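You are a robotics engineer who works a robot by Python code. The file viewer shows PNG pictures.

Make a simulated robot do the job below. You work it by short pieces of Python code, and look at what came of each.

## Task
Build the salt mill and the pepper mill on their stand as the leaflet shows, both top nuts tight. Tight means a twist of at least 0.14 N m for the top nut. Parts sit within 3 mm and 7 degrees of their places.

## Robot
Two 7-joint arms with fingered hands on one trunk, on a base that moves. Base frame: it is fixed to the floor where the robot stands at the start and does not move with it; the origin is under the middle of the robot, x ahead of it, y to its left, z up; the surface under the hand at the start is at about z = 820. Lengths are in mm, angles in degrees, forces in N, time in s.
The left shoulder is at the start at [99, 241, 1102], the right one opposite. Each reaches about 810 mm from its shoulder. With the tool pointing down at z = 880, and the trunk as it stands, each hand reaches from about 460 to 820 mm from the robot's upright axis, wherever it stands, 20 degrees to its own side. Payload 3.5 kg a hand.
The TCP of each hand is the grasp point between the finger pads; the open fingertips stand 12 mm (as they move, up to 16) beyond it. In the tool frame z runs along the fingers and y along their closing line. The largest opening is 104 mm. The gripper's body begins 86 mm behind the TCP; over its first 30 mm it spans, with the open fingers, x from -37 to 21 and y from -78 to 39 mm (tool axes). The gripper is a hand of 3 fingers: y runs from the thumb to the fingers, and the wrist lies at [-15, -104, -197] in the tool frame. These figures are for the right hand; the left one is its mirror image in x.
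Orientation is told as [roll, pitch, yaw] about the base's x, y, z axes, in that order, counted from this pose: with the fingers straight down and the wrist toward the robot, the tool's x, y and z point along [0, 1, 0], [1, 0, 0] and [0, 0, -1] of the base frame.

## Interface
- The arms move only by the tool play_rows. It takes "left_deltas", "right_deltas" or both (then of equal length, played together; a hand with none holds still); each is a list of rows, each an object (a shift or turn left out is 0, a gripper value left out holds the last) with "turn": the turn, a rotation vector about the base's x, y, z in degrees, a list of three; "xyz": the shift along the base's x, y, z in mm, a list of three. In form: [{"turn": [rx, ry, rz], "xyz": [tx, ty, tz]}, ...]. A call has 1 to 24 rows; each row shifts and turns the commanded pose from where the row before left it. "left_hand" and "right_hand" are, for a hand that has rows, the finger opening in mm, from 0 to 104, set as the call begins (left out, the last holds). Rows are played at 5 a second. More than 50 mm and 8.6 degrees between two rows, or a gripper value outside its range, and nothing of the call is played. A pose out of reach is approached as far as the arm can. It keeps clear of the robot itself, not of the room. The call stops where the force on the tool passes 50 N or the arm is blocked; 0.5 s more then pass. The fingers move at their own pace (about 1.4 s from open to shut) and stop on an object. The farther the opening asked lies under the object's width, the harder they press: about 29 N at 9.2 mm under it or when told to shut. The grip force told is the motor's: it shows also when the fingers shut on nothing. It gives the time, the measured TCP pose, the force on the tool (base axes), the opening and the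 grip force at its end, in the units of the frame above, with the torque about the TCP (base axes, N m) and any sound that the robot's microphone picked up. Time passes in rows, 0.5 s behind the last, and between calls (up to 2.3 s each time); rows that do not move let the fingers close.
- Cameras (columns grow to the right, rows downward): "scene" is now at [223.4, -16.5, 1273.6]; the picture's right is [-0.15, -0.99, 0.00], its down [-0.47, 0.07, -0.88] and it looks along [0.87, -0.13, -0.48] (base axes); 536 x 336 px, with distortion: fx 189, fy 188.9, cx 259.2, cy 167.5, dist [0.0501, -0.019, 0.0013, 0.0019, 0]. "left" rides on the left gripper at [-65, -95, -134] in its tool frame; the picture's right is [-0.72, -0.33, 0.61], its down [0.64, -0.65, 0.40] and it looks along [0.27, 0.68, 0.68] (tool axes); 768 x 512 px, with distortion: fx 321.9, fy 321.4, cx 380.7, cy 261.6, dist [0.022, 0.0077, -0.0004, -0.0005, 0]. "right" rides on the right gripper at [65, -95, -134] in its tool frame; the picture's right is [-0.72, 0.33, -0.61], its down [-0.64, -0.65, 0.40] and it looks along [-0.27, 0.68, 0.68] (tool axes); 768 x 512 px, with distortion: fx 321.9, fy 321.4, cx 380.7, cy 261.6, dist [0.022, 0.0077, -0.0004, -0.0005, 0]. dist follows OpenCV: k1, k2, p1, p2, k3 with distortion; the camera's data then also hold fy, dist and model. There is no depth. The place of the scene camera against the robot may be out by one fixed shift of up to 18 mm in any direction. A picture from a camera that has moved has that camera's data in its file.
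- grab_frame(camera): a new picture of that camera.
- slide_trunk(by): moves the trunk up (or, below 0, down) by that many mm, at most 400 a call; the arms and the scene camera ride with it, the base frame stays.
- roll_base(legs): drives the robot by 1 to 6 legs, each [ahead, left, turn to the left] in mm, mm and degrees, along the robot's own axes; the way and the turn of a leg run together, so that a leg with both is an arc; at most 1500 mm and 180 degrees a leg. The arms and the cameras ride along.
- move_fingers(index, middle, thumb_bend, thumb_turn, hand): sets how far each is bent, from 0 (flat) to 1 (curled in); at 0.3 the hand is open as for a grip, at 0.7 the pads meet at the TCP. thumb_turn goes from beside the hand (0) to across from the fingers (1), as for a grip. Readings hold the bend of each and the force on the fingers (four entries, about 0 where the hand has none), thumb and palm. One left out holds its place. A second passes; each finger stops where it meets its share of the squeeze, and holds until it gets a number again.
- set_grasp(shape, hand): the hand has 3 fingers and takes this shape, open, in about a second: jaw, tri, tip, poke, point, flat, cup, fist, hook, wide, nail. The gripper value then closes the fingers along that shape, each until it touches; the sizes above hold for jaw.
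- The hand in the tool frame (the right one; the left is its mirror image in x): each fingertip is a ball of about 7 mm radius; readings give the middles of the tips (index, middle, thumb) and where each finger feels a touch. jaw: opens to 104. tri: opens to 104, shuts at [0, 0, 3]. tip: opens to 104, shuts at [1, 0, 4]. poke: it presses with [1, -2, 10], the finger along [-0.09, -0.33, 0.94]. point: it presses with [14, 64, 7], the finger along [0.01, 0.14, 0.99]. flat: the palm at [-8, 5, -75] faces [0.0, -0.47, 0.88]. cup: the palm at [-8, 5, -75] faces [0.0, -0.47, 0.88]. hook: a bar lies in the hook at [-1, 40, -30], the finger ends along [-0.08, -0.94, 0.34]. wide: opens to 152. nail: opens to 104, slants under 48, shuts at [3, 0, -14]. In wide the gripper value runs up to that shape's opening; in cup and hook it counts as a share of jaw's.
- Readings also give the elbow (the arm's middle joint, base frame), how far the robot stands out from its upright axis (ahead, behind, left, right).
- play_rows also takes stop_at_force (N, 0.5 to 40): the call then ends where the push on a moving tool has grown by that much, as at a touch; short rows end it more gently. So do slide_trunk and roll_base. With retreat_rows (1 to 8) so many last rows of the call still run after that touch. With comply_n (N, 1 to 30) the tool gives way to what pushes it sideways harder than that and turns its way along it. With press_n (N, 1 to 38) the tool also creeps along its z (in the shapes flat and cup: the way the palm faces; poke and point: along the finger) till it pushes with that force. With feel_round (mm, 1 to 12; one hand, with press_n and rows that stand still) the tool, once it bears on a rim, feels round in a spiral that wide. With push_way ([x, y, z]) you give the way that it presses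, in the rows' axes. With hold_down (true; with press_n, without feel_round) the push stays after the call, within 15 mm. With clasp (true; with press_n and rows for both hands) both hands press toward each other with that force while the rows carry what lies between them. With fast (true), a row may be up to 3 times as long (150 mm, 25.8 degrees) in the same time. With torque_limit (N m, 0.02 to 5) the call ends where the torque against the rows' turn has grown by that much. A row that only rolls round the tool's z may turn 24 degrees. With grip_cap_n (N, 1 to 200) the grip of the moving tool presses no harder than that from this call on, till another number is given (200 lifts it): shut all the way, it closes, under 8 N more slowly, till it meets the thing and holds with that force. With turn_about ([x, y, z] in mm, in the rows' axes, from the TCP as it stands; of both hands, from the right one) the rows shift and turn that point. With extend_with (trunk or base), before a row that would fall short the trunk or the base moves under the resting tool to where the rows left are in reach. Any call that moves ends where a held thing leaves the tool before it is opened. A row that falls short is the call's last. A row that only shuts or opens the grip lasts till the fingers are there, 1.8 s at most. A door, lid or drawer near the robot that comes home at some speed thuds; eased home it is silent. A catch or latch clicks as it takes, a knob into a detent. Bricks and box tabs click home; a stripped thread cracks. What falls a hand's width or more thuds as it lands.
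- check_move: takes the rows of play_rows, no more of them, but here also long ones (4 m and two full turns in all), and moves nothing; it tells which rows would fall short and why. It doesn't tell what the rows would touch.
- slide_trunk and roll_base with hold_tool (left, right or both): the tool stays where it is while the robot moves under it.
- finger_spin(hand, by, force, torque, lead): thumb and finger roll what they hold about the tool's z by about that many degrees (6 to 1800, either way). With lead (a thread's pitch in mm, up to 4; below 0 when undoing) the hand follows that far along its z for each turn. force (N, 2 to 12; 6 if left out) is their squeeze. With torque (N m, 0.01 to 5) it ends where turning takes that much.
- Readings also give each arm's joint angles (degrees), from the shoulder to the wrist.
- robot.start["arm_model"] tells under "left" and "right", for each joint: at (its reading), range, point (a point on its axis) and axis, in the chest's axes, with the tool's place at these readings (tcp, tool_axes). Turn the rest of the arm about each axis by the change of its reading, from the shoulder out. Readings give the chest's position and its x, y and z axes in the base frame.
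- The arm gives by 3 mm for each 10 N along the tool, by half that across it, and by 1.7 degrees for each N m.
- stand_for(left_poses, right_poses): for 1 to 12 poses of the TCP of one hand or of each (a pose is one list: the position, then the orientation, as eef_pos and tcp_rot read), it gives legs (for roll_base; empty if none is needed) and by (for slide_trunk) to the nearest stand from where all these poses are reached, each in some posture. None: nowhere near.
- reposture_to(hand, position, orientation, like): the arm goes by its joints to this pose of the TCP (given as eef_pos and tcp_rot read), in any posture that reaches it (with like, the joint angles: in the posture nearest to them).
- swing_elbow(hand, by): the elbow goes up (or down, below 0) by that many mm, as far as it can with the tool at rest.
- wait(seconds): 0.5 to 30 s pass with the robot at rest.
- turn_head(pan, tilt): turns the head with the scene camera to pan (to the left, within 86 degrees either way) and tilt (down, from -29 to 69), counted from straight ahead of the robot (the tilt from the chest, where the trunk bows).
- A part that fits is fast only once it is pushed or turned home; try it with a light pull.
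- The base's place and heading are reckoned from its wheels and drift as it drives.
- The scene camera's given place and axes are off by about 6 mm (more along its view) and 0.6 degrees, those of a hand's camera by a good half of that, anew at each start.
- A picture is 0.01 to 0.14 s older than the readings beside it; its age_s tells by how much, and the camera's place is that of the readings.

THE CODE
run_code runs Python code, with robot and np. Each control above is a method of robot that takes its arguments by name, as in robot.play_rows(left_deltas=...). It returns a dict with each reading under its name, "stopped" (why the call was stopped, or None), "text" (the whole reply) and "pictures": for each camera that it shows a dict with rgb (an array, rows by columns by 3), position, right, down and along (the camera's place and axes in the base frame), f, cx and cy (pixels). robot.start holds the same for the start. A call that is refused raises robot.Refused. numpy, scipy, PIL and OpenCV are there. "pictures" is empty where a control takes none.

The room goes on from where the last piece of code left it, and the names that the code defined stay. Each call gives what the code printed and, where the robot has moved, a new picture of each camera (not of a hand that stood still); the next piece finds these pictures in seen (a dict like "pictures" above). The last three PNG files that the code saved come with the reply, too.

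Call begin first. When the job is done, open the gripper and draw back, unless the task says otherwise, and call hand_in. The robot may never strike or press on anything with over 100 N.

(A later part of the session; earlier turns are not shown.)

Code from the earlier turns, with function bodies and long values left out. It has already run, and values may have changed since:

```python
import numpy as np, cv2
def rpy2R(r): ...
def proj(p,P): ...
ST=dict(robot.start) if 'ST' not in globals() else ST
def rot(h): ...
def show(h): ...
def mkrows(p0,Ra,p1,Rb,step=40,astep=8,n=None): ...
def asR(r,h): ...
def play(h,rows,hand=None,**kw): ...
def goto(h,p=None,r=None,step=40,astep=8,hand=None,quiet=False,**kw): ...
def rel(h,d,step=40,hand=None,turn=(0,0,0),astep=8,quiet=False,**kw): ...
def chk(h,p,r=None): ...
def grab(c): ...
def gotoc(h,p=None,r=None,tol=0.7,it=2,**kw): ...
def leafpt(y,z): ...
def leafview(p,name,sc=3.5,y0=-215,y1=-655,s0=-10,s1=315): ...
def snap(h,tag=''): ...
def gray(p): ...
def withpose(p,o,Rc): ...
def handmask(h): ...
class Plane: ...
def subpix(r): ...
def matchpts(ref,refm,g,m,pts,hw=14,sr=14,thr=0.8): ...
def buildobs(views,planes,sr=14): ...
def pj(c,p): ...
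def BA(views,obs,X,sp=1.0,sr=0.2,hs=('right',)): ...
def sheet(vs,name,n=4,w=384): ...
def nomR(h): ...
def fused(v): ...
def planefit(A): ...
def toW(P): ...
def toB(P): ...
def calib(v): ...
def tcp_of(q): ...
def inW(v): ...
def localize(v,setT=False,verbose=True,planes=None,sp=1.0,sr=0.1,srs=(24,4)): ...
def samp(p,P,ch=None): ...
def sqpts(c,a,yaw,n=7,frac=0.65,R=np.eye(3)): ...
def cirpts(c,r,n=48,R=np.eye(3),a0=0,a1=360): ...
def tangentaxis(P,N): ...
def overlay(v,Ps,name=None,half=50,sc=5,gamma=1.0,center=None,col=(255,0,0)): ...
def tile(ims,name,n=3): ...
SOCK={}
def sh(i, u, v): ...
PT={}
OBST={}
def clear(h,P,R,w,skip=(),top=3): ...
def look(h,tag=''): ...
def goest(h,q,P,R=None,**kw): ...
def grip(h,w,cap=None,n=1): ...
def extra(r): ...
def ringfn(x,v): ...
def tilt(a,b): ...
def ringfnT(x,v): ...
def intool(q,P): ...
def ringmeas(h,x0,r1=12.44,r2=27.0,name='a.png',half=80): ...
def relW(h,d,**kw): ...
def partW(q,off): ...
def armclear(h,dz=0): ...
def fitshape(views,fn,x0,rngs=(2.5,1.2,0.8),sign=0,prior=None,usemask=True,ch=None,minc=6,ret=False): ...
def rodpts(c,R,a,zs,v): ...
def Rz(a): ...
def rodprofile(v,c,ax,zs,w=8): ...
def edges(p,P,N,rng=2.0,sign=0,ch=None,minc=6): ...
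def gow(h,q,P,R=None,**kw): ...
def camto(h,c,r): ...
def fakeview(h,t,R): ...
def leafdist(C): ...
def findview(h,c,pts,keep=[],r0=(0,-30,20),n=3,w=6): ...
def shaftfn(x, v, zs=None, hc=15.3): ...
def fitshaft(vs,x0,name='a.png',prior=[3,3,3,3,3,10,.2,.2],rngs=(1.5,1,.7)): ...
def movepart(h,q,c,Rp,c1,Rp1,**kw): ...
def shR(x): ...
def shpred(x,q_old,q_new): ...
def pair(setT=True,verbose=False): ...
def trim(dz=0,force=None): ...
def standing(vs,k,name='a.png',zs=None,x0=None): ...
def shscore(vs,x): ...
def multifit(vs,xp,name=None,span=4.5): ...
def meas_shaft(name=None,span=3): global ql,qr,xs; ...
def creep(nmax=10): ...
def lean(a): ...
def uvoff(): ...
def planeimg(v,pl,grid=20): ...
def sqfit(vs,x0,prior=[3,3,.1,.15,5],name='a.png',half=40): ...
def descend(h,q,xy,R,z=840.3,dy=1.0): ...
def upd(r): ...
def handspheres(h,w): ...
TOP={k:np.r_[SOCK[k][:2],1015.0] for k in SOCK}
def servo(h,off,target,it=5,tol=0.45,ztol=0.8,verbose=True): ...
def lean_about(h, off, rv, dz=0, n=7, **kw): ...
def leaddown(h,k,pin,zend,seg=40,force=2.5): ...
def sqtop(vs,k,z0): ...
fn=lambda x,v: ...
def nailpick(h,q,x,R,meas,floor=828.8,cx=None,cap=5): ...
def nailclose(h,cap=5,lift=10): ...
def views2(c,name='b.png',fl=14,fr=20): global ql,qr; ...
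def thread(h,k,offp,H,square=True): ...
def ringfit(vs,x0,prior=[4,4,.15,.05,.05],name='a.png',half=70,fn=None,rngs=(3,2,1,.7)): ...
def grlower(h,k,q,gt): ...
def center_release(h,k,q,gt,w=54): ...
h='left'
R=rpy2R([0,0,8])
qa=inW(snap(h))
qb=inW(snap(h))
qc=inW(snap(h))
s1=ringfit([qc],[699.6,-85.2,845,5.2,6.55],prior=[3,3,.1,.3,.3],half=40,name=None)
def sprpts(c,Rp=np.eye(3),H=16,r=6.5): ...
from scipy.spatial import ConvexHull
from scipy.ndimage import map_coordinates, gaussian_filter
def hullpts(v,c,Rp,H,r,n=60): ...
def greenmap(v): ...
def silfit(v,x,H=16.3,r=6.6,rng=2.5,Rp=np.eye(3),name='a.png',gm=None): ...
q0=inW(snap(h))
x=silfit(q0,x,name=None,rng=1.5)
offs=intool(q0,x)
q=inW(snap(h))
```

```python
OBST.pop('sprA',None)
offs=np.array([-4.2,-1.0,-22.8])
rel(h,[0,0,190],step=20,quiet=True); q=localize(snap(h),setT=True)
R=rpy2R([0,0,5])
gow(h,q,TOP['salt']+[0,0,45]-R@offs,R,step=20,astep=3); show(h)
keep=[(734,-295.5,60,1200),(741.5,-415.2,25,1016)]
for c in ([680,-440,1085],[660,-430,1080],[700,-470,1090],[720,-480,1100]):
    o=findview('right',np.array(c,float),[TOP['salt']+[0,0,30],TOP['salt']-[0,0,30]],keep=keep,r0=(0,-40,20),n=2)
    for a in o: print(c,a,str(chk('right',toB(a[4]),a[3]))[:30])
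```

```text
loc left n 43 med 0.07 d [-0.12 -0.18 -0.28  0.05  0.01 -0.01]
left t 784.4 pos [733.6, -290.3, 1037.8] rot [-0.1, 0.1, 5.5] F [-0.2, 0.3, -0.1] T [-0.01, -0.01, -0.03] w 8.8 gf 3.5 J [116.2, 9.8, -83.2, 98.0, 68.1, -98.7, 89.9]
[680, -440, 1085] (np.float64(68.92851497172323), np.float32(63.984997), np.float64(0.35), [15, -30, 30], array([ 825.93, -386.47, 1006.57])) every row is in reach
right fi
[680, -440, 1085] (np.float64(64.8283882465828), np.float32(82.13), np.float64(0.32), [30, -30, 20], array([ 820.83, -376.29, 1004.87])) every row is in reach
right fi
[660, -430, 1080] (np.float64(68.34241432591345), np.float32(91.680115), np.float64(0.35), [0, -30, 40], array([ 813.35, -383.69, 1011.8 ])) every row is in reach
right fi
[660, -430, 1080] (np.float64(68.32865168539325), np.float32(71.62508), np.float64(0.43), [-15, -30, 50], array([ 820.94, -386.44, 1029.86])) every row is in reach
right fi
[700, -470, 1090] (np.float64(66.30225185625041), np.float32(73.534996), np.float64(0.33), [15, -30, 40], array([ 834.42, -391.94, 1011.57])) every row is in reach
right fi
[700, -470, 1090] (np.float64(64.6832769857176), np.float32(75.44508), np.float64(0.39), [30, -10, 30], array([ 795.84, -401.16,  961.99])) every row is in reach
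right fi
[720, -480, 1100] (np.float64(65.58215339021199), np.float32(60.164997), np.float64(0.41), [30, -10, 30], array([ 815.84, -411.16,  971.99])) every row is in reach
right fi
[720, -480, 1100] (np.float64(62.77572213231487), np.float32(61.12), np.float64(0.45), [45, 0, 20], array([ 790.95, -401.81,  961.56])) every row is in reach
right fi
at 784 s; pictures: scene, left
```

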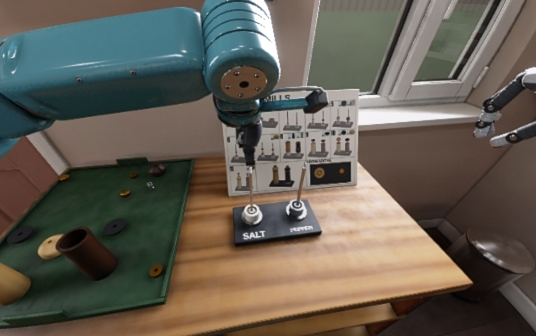

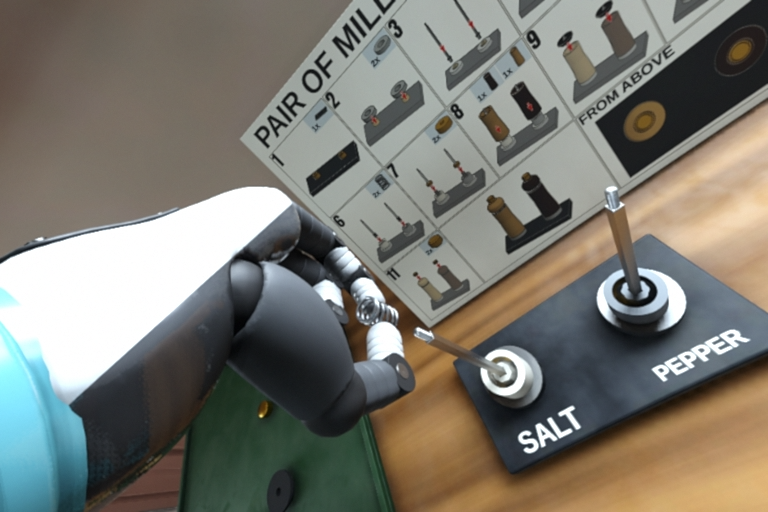

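```python
Po=np.array([751,-560,1010.]); print(chk('right',toB(Po),[0,-40,40]))
goto('right',toB(Po)+[-30,-40,50],[0,-30,30],step=25,astep=4,quiet=True)
goto('right',toB(Po),[0,-40,40],step=15,astep=4,stop_at_force=4)
ql,qr=pair(setT=True); print(qr['position'],qr['ok'])
tile([overlay(v,[sprpts(partW(ql,offs))],half=hf,sc=s_,gamma=0.7) for v,hf,s_ in ((ql,35,8),(qr,20,14))],'a.png',2)
views2(TOP['salt']+[0,0,20],fl=25,fr=14)
```

```text
every row is in reach
right fingertips at the last pose, as now bent (base frame): [[756.0, -547.0, 1013.0], [767.0, -560.0, 1013.0], [749.0, -564.0, 1000.0]]
right t 789.4 pos [751.8, -559.0, 1013.2] rot [-0.1, -39.9, 40.3] F [-0.3, 0.0, 0.4] T [-0.01, 0.01, -0.02] w 5.0 gf 0.1 J [104.0, 88.7, -95.5, 117.8, 134.4, -14.5, -47.6]
[ 588.2  -613.07 1055.74] True
at 790 s; pictures: scene, right, a.png, b.png
```

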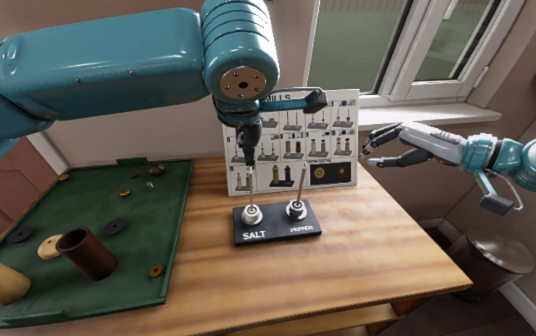

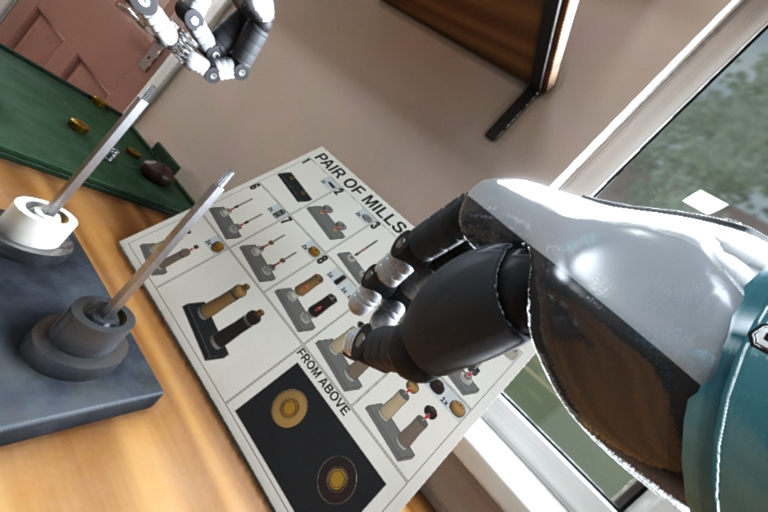

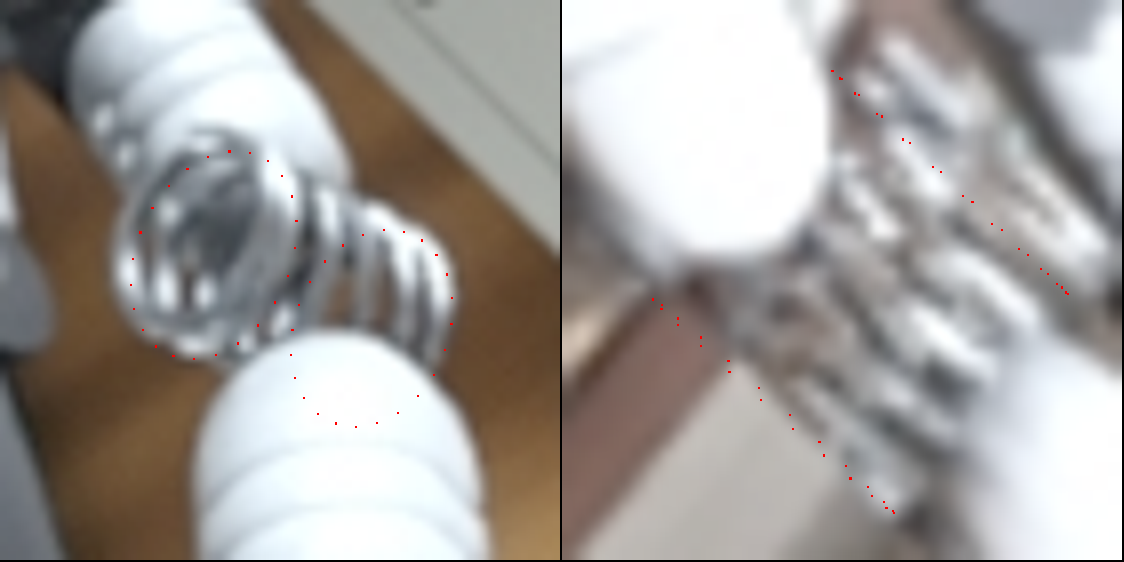

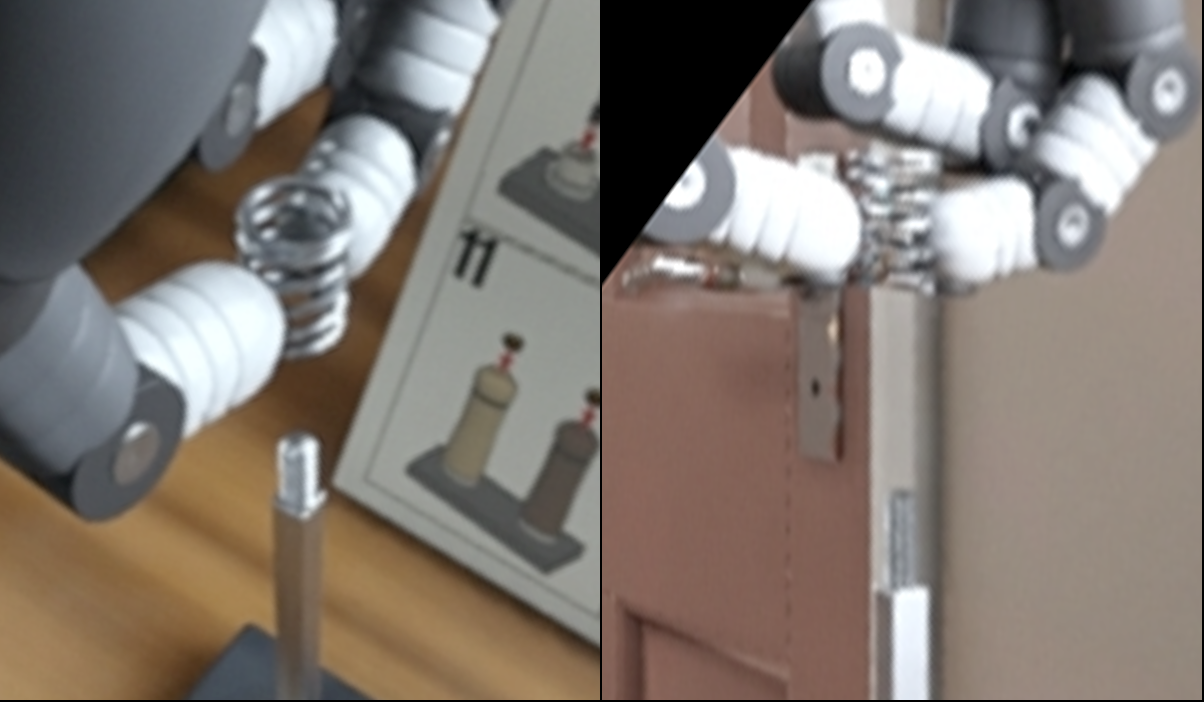

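```python
offs=np.array([-4.2,-0.7,-25.5]); HS=19
q=servo(h,offs,TOP['salt']+[0,0,HS+2.5])
ql,qr=pair(setT=False)
tile([overlay(v,[sprpts(partW(ql,offs),H=HS)],half=hf,sc=s_,gamma=0.7) for v,hf,s_ in ((ql,35,8),(qr,20,14))],'a.png',2)
views2(TOP['salt']+[0,0,5],fl=18,fr=10)
```

```text
err [  2.04   0.12 -25.59] rot [-0.09 -0.    5.23] True
err [-0.44  0.47 -0.43] rot [-0.09 -0.01  5.24] True
err [0.54 0.33 0.61] rot [-0.09 -0.01  5.24] True
err [ 0.4  -0.74  0.62] rot [-0.09 -0.    5.24] True
err [-1.04  0.42 -0.31] rot [-0.09 -0.02  5.22] True
at 797 s; pictures: scene, left, a.png, b.png
```

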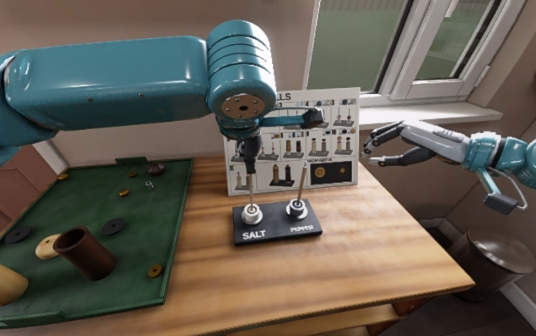

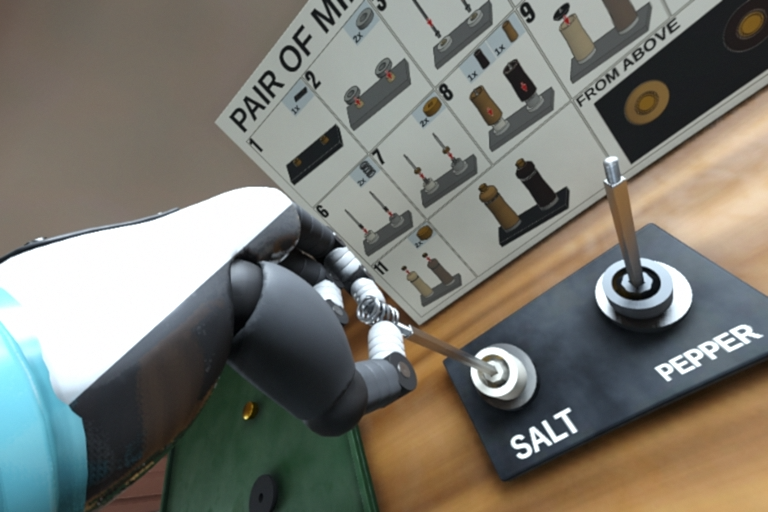

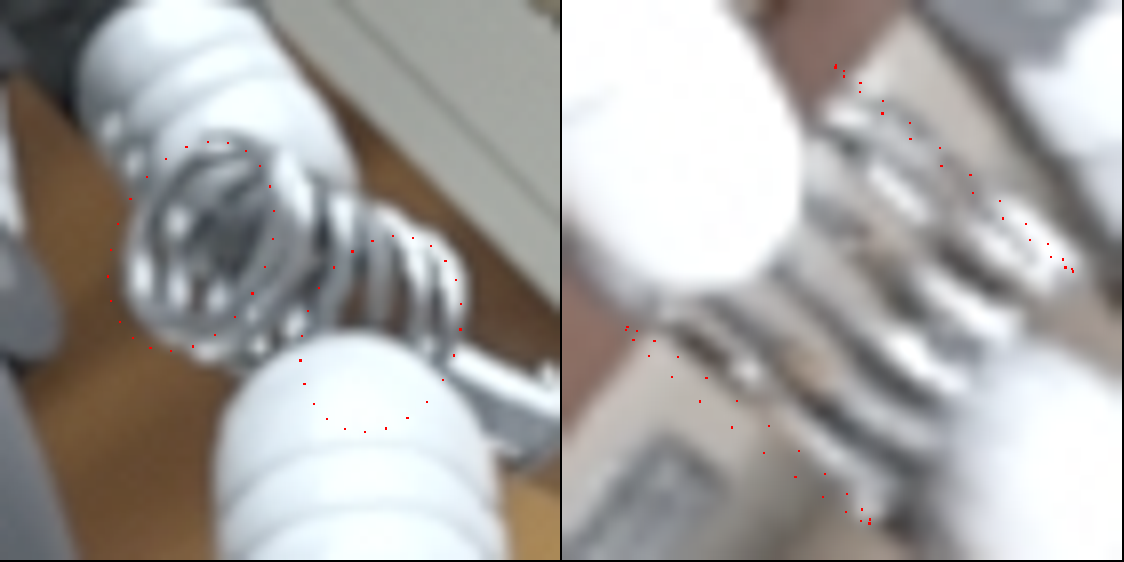

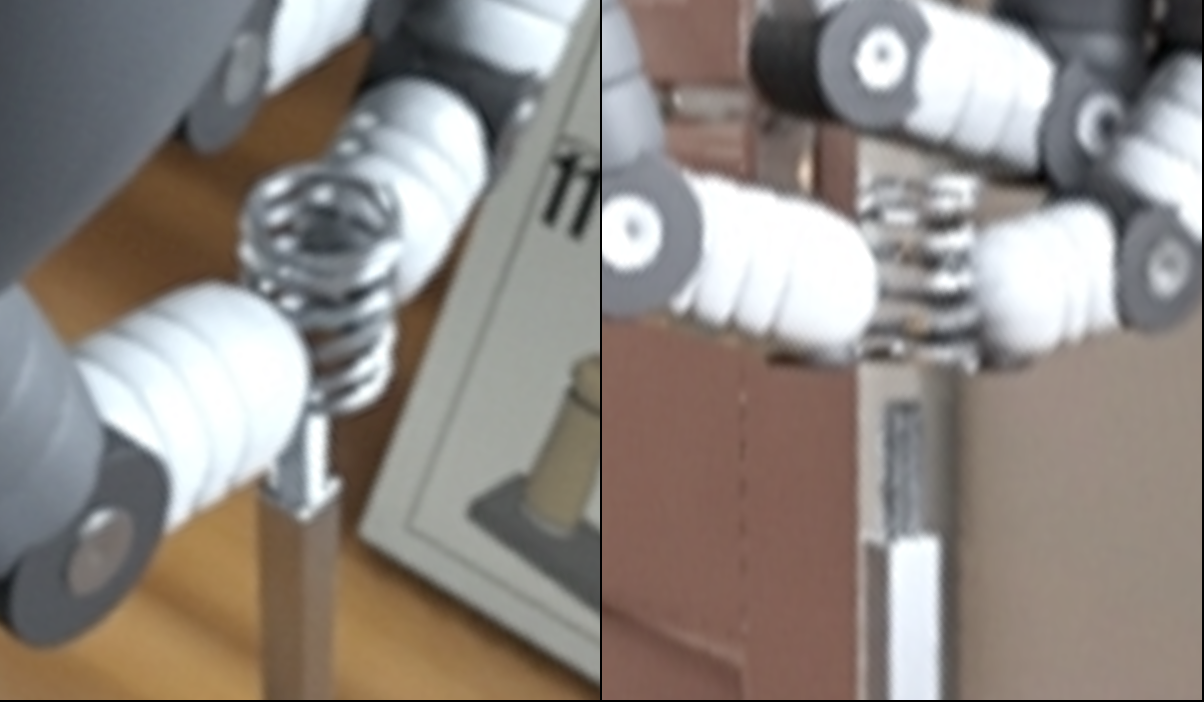

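```python
offs=np.array([-6.0,-1.4,-25.4])
q=servo(h,offs,TOP['salt']+[0,0,HS+1.5],tol=0.6)
r=rel(h,[0,0,-11],step=1.5,stop_at_force=2,quiet=True)
q=servo(h,offs,TOP['salt']+[0,0,HS-11],tol=0.5)
views2(TOP['salt']+[0,0,-8],fl=18,fr=10); print(ST[h+'_force'],ST[h+'_touch'])
```

```text
err [-0.55  2.19 -1.19] rot [-0.09 -0.02  5.24] True
err [ 0.25  0.57 -0.2 ] rot [-0.09 -0.    5.24] True
err [ 1.35 -0.44 -1.12] rot [-0.08 -0.    5.25] True
err [-0.77 -1.3  -0.12] rot [-0.08  0.01  5.24] True
err [0.46 0.66 0.94] rot [-0.08 -0.01  5.23] True
err [ 0.35 -0.46 -0.5 ] rot [-0.09 -0.01  5.24] True
[-0.1, 0.1, 0.5] [[-3.1, 6.0, -12.3], None, [-3.8, -7.8, -14.9]]
at 805 s; pictures: scene, left, b.png
```

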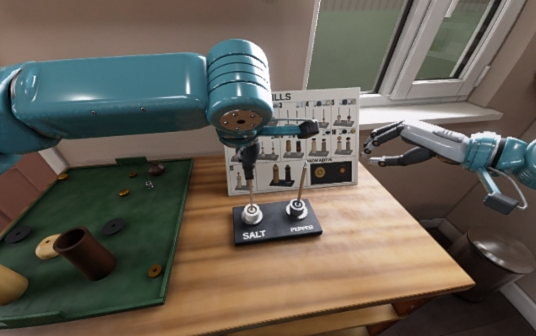

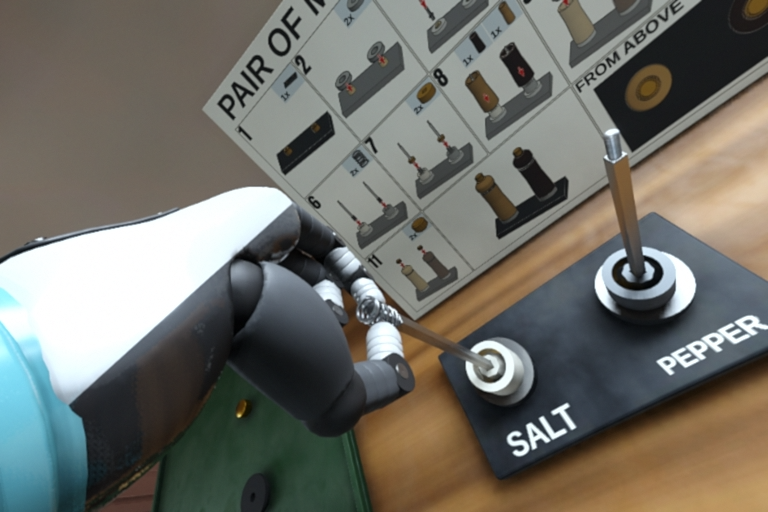

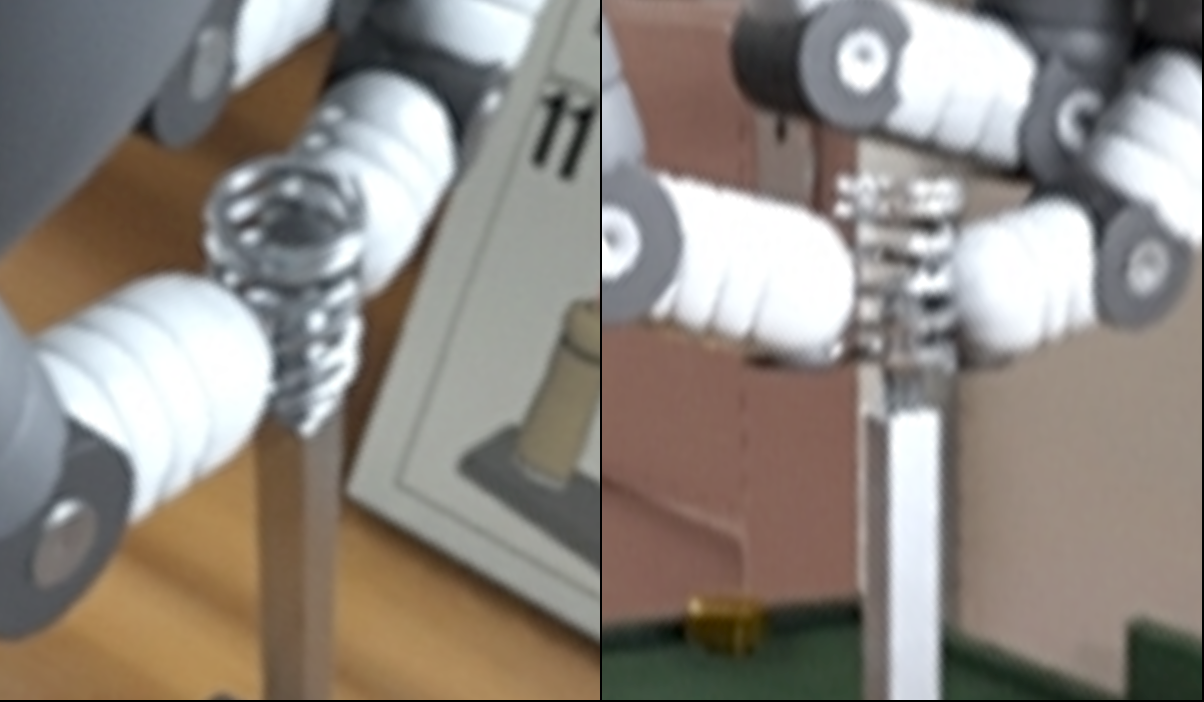

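```python
r=rel(h,[0,0,-9],step=1,stop_at_force=1.8,quiet=True)
if not r['stopped']:
    r=rel(h,[0,0,-11],step=2,stop_at_force=1.8,quiet=True)
offm=np.array([-5.6,-1.4,-15.5])
if not r['stopped']:
    q=localize(snap(h),verbose=False); ax=tcp_of(q)[1][:,1]
    lean_about(h,offm,-26*ax,n=14,stop_at_force=3); show(h)
views2(TOP['salt']+[0,0,-20],fl=25,fr=12); print(ST[h+'_force'],ST[h+'_touch'],ST[h+'_finger forces'],partW(ql,offm)-TOP['salt'])
```

```text
left t 812.6 pos [737.5, -293.6, 978.4] rot [-25.9, 0.3, 5.5] F [0.1, 0.5, 0.2] T [0.03, 0.01, 0.02] w 7.8 gf 3.2 J [101.2, 25.3, -82.6, 114.4, 52.7, -77.5, 105.3]
[0.0, -0.6, 0.8] [[-4.2, 4.5, -11.8], None, [-4.3, -8.4, -14.2]] [4.4, 0.1, 0.0, 0.0, 4.4, 0.0] [  1.43   0.37 -20.45]
at 813 s; pictures: scene, left, b.png
```

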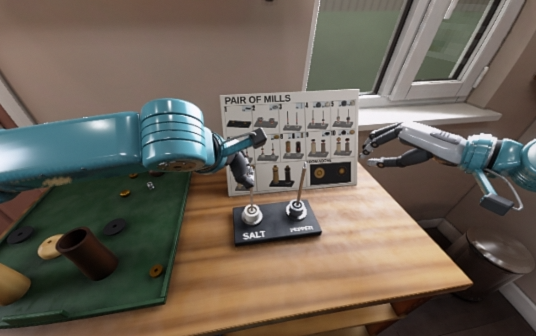

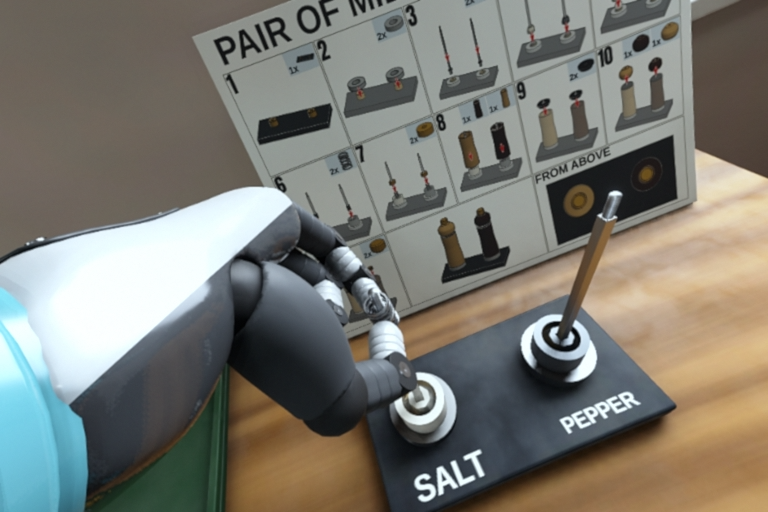

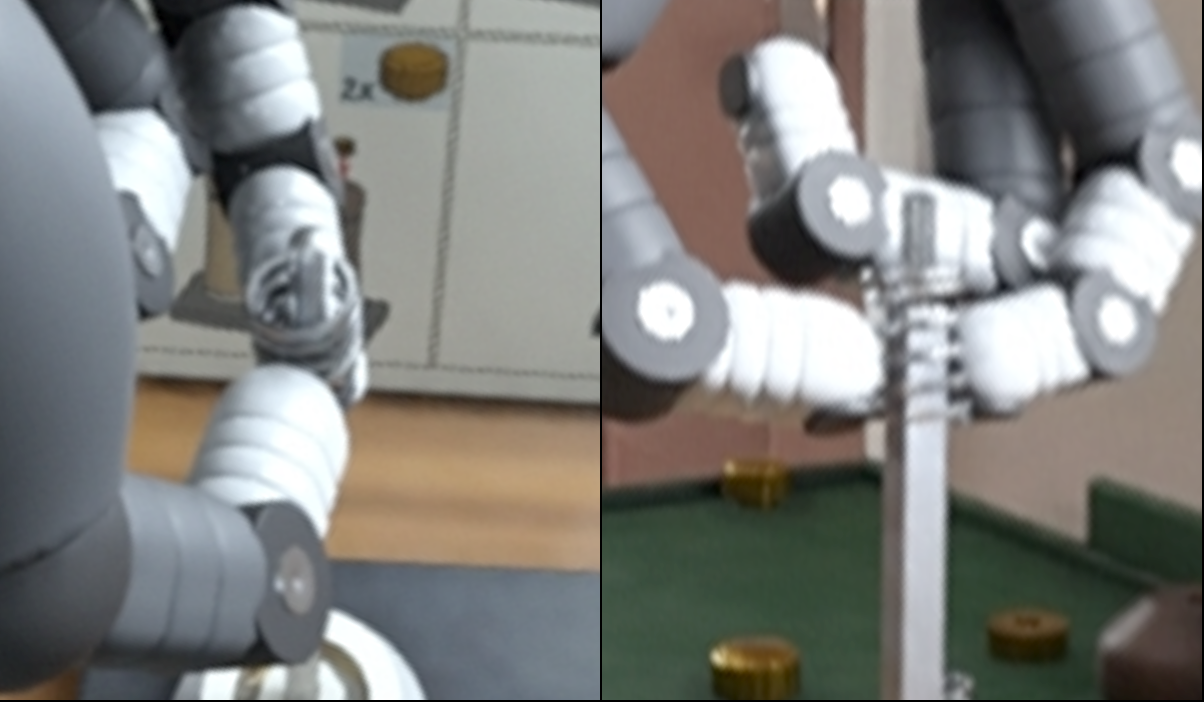

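```python
ok=leaddown(h,'salt',offm,889,seg=30,force=2.2); print(ok)
views2(np.r_[SOCK['salt'][:2],888],fl=25,fr=12); print(ST[h+'_force'],ST[h+'_touch'],ST[h+'_finger forces'])
```

```text
pin [  1.55   0.35 994.54] [0.4, 0.1, 0.7] True
pin [ -0.35  -0.22 963.52] [0.4, 0.2, 0.1] True
pin [ -0.71   0.8  935.24] [0.5, 0.3, -0.5] True
pin [ -0.84  -0.72 904.62] [-0.7, 0.0, -1.0] True
pin [  0.19  -0.46 888.07] [0.2, 0.2, -0.1] True
True
[0.9, 0.8, -0.1] [[-3.2, 4.7, -12.3], None, [-3.8, -7.7, -13.5]] [4.2, 0.0, 0.1, 0.0, 4.3, 0.1]
at 823 s; pictures: scene, left, b.png
```

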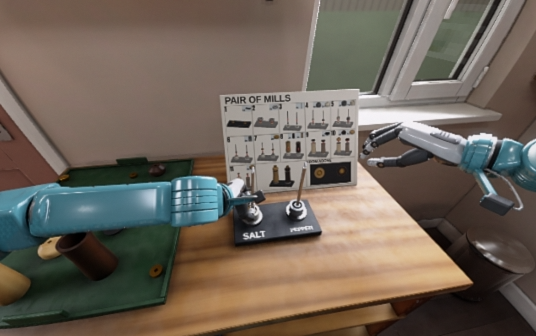

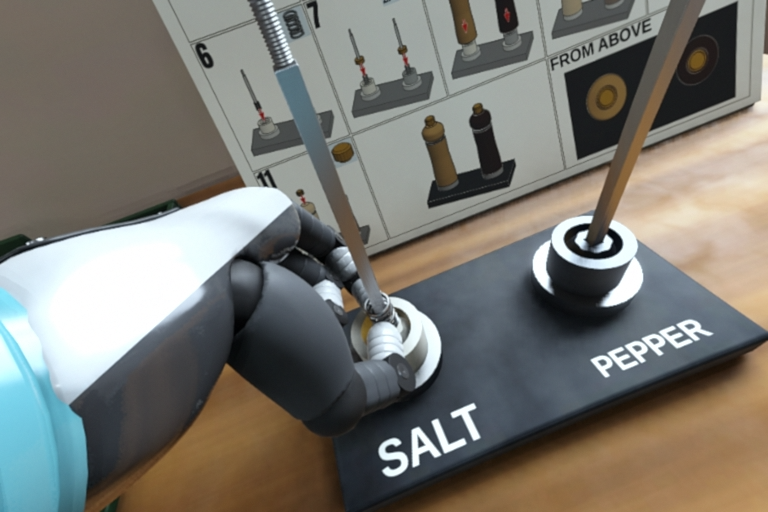

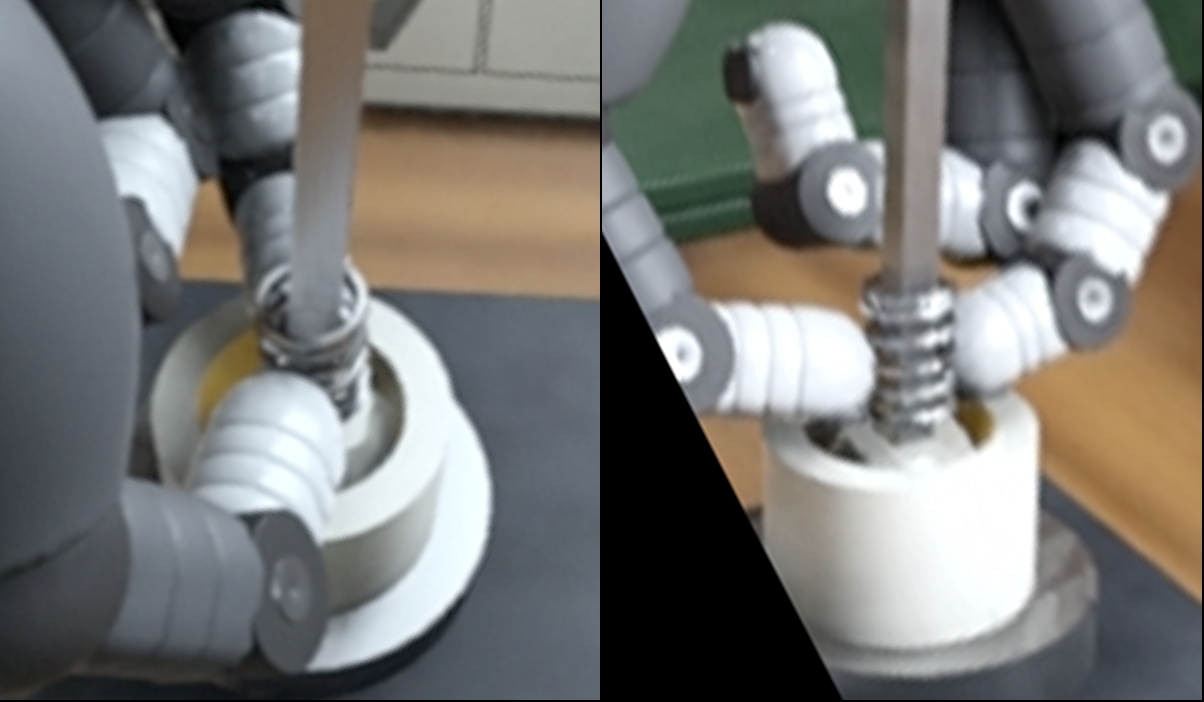

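```python
grip(h,30,n=3)
rel(h,[0,3,30],step=6,stop_at_force=3,quiet=True)
views2(np.r_[SOCK['salt'][:2],885],fl=22,fr=10)
rel(h,[0,4,135],step=15,stop_at_force=4); OBST['spS']=(734,-295.5,7,896)
```

```text
grip 29.8 gf 0.1 ff [0.0, 0.0, 0.0, 0.0, 0.0, 0.0] F [-0.9, 0.4, 0.4] [[-2.5, 22.4, -14.1], [8.8, -4.0, -47.5], [-2.0, -22.7, -15.1]]
left t 833.0 pos [737.6, -288.6, 1037.5] rot [-25.9, 0.2, 5.5] F [-0.1, -0.6, -0.3] T [0.05, 0.0, -0.01] w 29.8 gf 0.1 J [107.1, 25.3, -77.8, 112.5, 61.1, -80.8, 102.0]
at 833 s; pictures: scene, left, b.png
```

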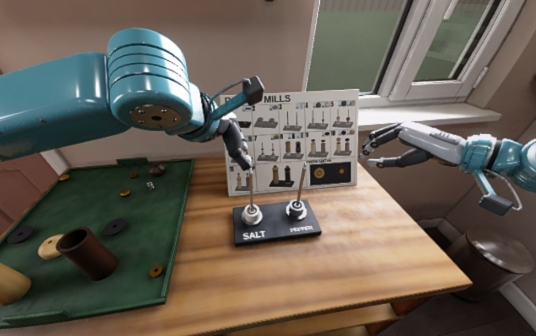

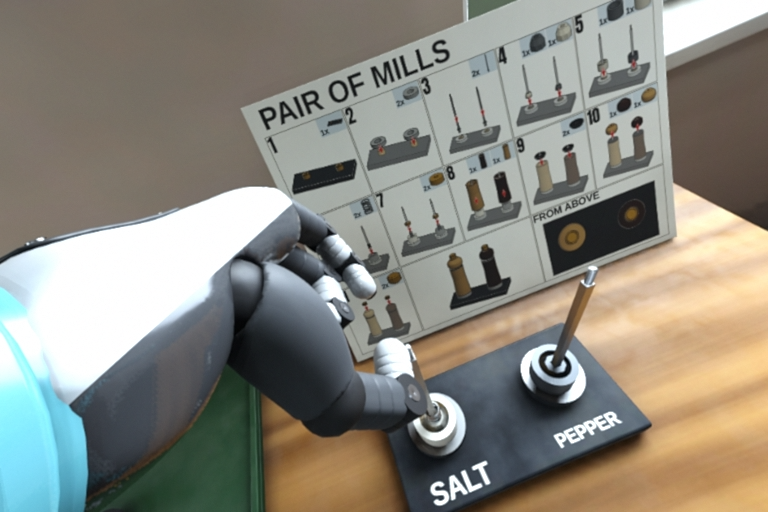

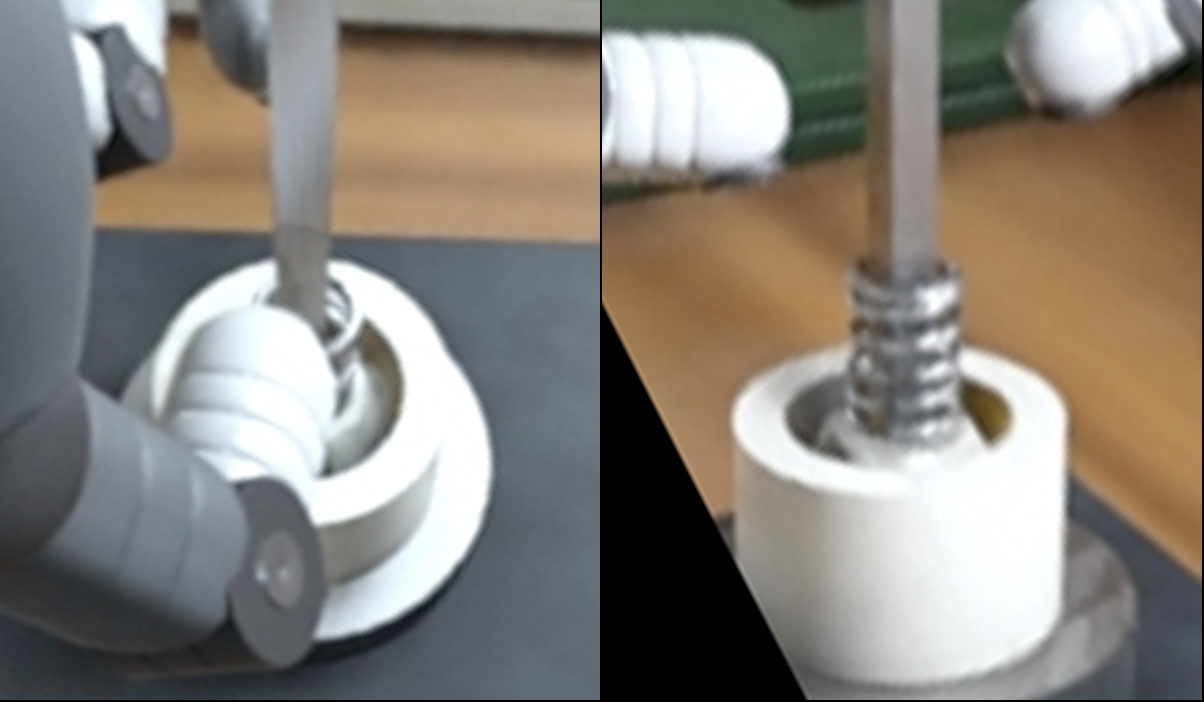

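```python
for ya in (-20,-10,0,10,20):
    Rl=rpy2R([-26,0,ya]); P=np.r_[SOCK['pepper'][:2],888]-Rl@offm
    print(ya,clear(h,P,Rl,14,skip=('stP','ringP'),top=3),str(chk(h,toB(P),[-26,0,ya]))[:25],str(chk(h,toB(P+[0,0,160]),[0,0,ya]))[:25])
x=np.r_[PT['sprB'][:2],847.8]; R=rpy2R([0,0,-35])
print(chk(h,toB(np.r_[x[:2],822]),[0,0,-35]))
q=inW(snap(h)); gow(h,q,[760,-150,1040],rpy2R([0,0,0]),step=25,astep=5,hand=26)
q=localize(snap(h),setT=True); gow(h,q,np.r_[x[:2],990],R,step=25,astep=5); print(armclear(h),armclear(h,-168))
q=inW(snap(h)); gow(h,q,np.r_[x[:2],885],R,step=15,stop_at_force=3); qa=inW(snap(h)); x=silfit(qa,x,H=19,rng=3.5); show(h)
```

```text
-20 [(-4.5, 'shS', 17), (0.3, 'shP', 9), (54.2, 'spS', 14)] every row is in reach
lef every row is in reach
lef
-10 [(0.3, 'shP', 9), (11.2, 'shS', 17), (58.8, 'spS', 15)] every row is in reach
lef every row is in reach
lef
0 [(0.3, 'shP', 9), (27.7, 'shS', 17), (61.0, 'spS', 15)] every row is in reach
lef every row is in reach
lef
10 [(0.3, 'shP', 9), (32.8, 'shS', 16), (60.1, 'spS', 16)] every row is in reach
lef every row is in reach
lef
20 [(0.3, 'shP', 9), (31.0, 'shS', 16), (58.9, 'spS', 16)] every row is in reach
lef every row is in reach
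lef
every row is in reach
left fingertips at the last pose, as now bent (base frame): [[907.0, 7.0, 836.0], [892.0, 31.0, 869.0], [870.0, 33.0, 836.0]]
loc left n 99 med 0.07 d [ 0.47  0.8  -0.32  0.07 -0.06  0.04]
([(139, 'bodyL'), (164, 'bodyD')], array([ 547.41,  152.4 , 1123.72])) ([(34, 'bodyL'), (54, 'bodyD')], array([ 547.41,  152.4 , 1022.92]))
sil [891.1   18.91 847.8 ] 0.67
left t 843.4 pos [889.1, 19.6, 886.2] rot [0.0, -0.1, -34.7] F [1.0, 0.7, -0.4] T [-0.01, -0.02, 0.0] w 25.4 gf 0.1 J [91.8, 44.0, -77.1, 64.5, 92.1, -56.5, -18.8]
at 843 s; pictures: scene, left, a.png
```

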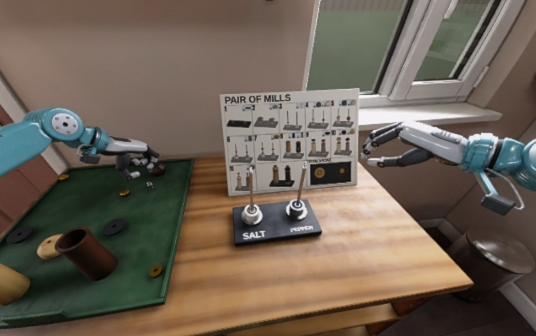

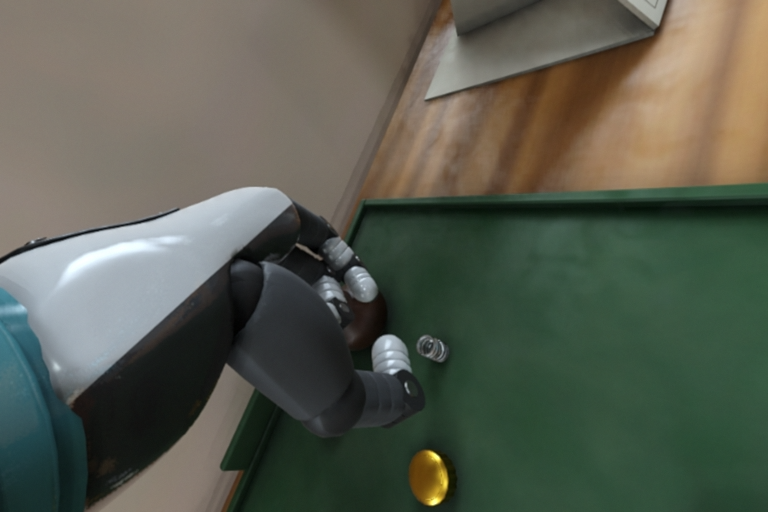

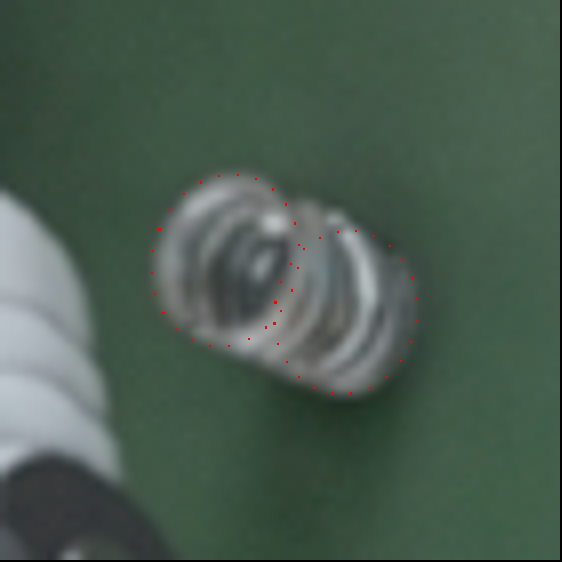

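```python
meas=lambda q,x:silfit(q,x,H=19,rng=2.0)
pt=np.array([-3.0,-1.0,-14.2])
gow(h,qa,np.r_[x[:2],862]-R@pt,R,step=8,stop_at_force=2.5); q=inW(snap(h)); x=meas(q,x); print(intool(q,x),armclear(h))
gow(h,q,np.r_[x[:2],838.5]-R@pt,R,step=4,stop_at_force=2.5)
for i in range(4):
    q=inW(snap(h)); x=meas(q,x); t=intool(q,np.r_[x[:2],838.5])-pt; print('tool err',t,ST[h+'_force'])
    if abs(t[0])<0.6 and abs(t[1])<1.5 and abs(t[2])<1.5: break
    if i<3: relW(h,0.8*R@t,quiet=True)
print(armclear(h),ST[h+'_finger forces'])
```

```text
sil [891.48  18.78 847.8 ] 0.43
[-2.58 -2.97 -1.01] ([(72, 'bodyL'), (81, 'bodyD')], array([ 546.5 ,  148.1 , 1064.82]))
sil [892.35  19.41 847.8 ] 0.38
tool err [0.49 1.69 2.1 ] [0.1, -0.3, -0.6]
sil [891.98  19.28 847.8 ] 0.34
tool err [-0.34  0.24 -0.67] [-0.4, -0.7, -0.1]
([(56, 'bodyL'), (65, 'bodyD')], array([ 543.68,  145.41, 1051.62])) [0.0, 0.1, 0.0, 0.0, 0.0, 0.0]
at 849 s; pictures: scene, left, a.png
```

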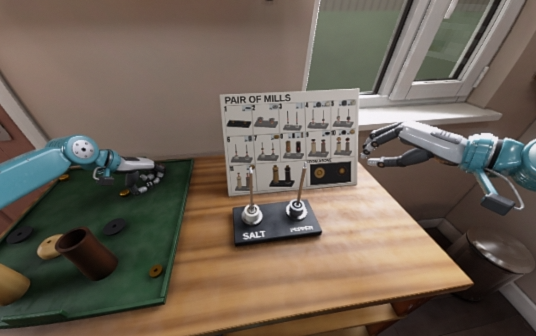

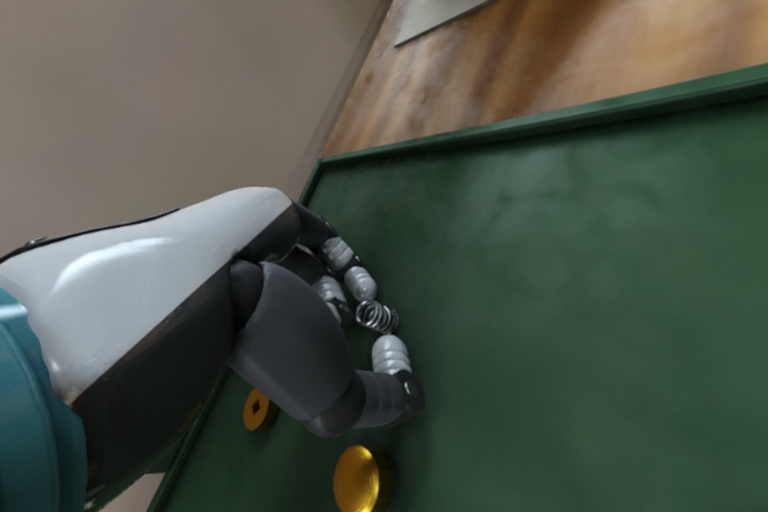

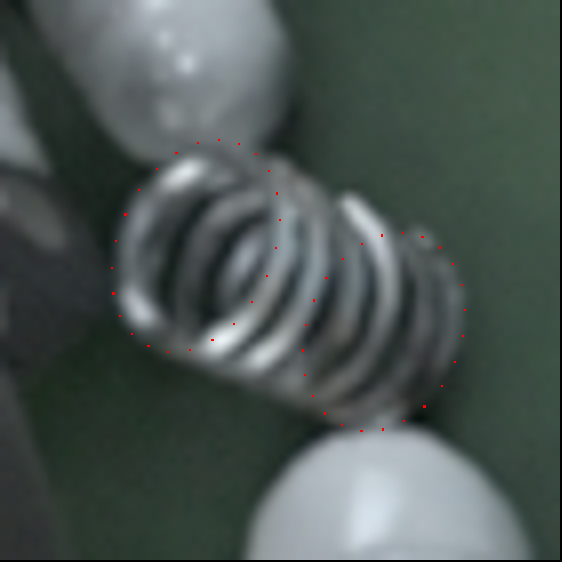

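```python
offs=intool(q,x); print(offs)
grip(h,0,cap=4,n=4); print(ST.get(h+'_touch'))
q0=inW(snap(h))
rel(h,[0,0,20],step=5,quiet=True); print(ST[h+'_grip_width'],ST[h+'_finger forces'],ST.get(h+'_touch'))
q=inW(snap(h))
tile([overlay(v,[sprpts(partW(v,offs),H=19)],half=35,sc=8,gamma=0.7) for v in (q0,q)],'c.png',2)
if ST[h+'_finger forces'][0]>2:
    OBST.pop('sprB',None)
    rel(h,[-30,-20,180],step=20,quiet=True)
    R=rpy2R([0,0,6]); q=inW(snap(h)); gow(h,q,[745,-160,1050],R,step=25,astep=5)
    q=localize(snap(h),setT=True)
    gow(h,q,TOP['pepper']+[0,0,58]-R@offs,R,step=20,astep=3); show(h)
    q=servo(h,offs,TOP['pepper']+[0,0,HS+4],tol=0.7,ztol=1.5)
    ql,qr=pair(setT=False)
    tile([overlay(v,[sprpts(partW(ql,offs),H=HS)],half=hf,sc=s_,gamma=0.7) for v,hf,s_ in ((ql,35,8),(qr,28,10))],'a.png',2)
    views2(TOP['pepper']+[0,0,5],fl=18,fr=14)
```

```text
[ -3.34  -0.74 -24.17]
grip 7.1 gf 4.3 ff [5.2, 0.1, 0.0, 0.0, 5.0, 0.0] F [0.2, 0.7, 0.3] [[-4.2, 9.6, -13.1], [9.3, -3.8, -54.6], [-2.3, -14.4, -14.5]]
[[-3.5, 5.4, -12.8], None, [-4.0, -8.1, -14.7]]
7.1 [5.0, 0.1, 0.0, 0.0, 5.2, 0.1] [[-4.4, 5.5, -12.9], None, [-4.4, -7.9, -14.9]]
loc left n 105 med 0.08 d [-0.79 -0.86  0.48  0.05 -0.   -0.07]
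left t 861.7 pos [741.8, -409.9, 1052.2] rot [-0.1, 0.1, 6.4] F [0.6, -0.1, 0.1] T [0.01, 0.01, -0.02] w 8.0 gf 3.0 J [122.3, -14.4, -87.5, 67.3, 72.3, -93.3, 86.3]
err [  3.05   0.53 -37.  ] rot [ 0.3  -0.02  6.05] True
err [-2.03  1.35 -1.16] rot [ 0.28 -0.01  6.06] True
err [ 0.47 -0.37  1.35] rot [ 0.28 -0.01  6.05] True
at 867 s; pictures: scene, left, c.png, a.png, b.png
```

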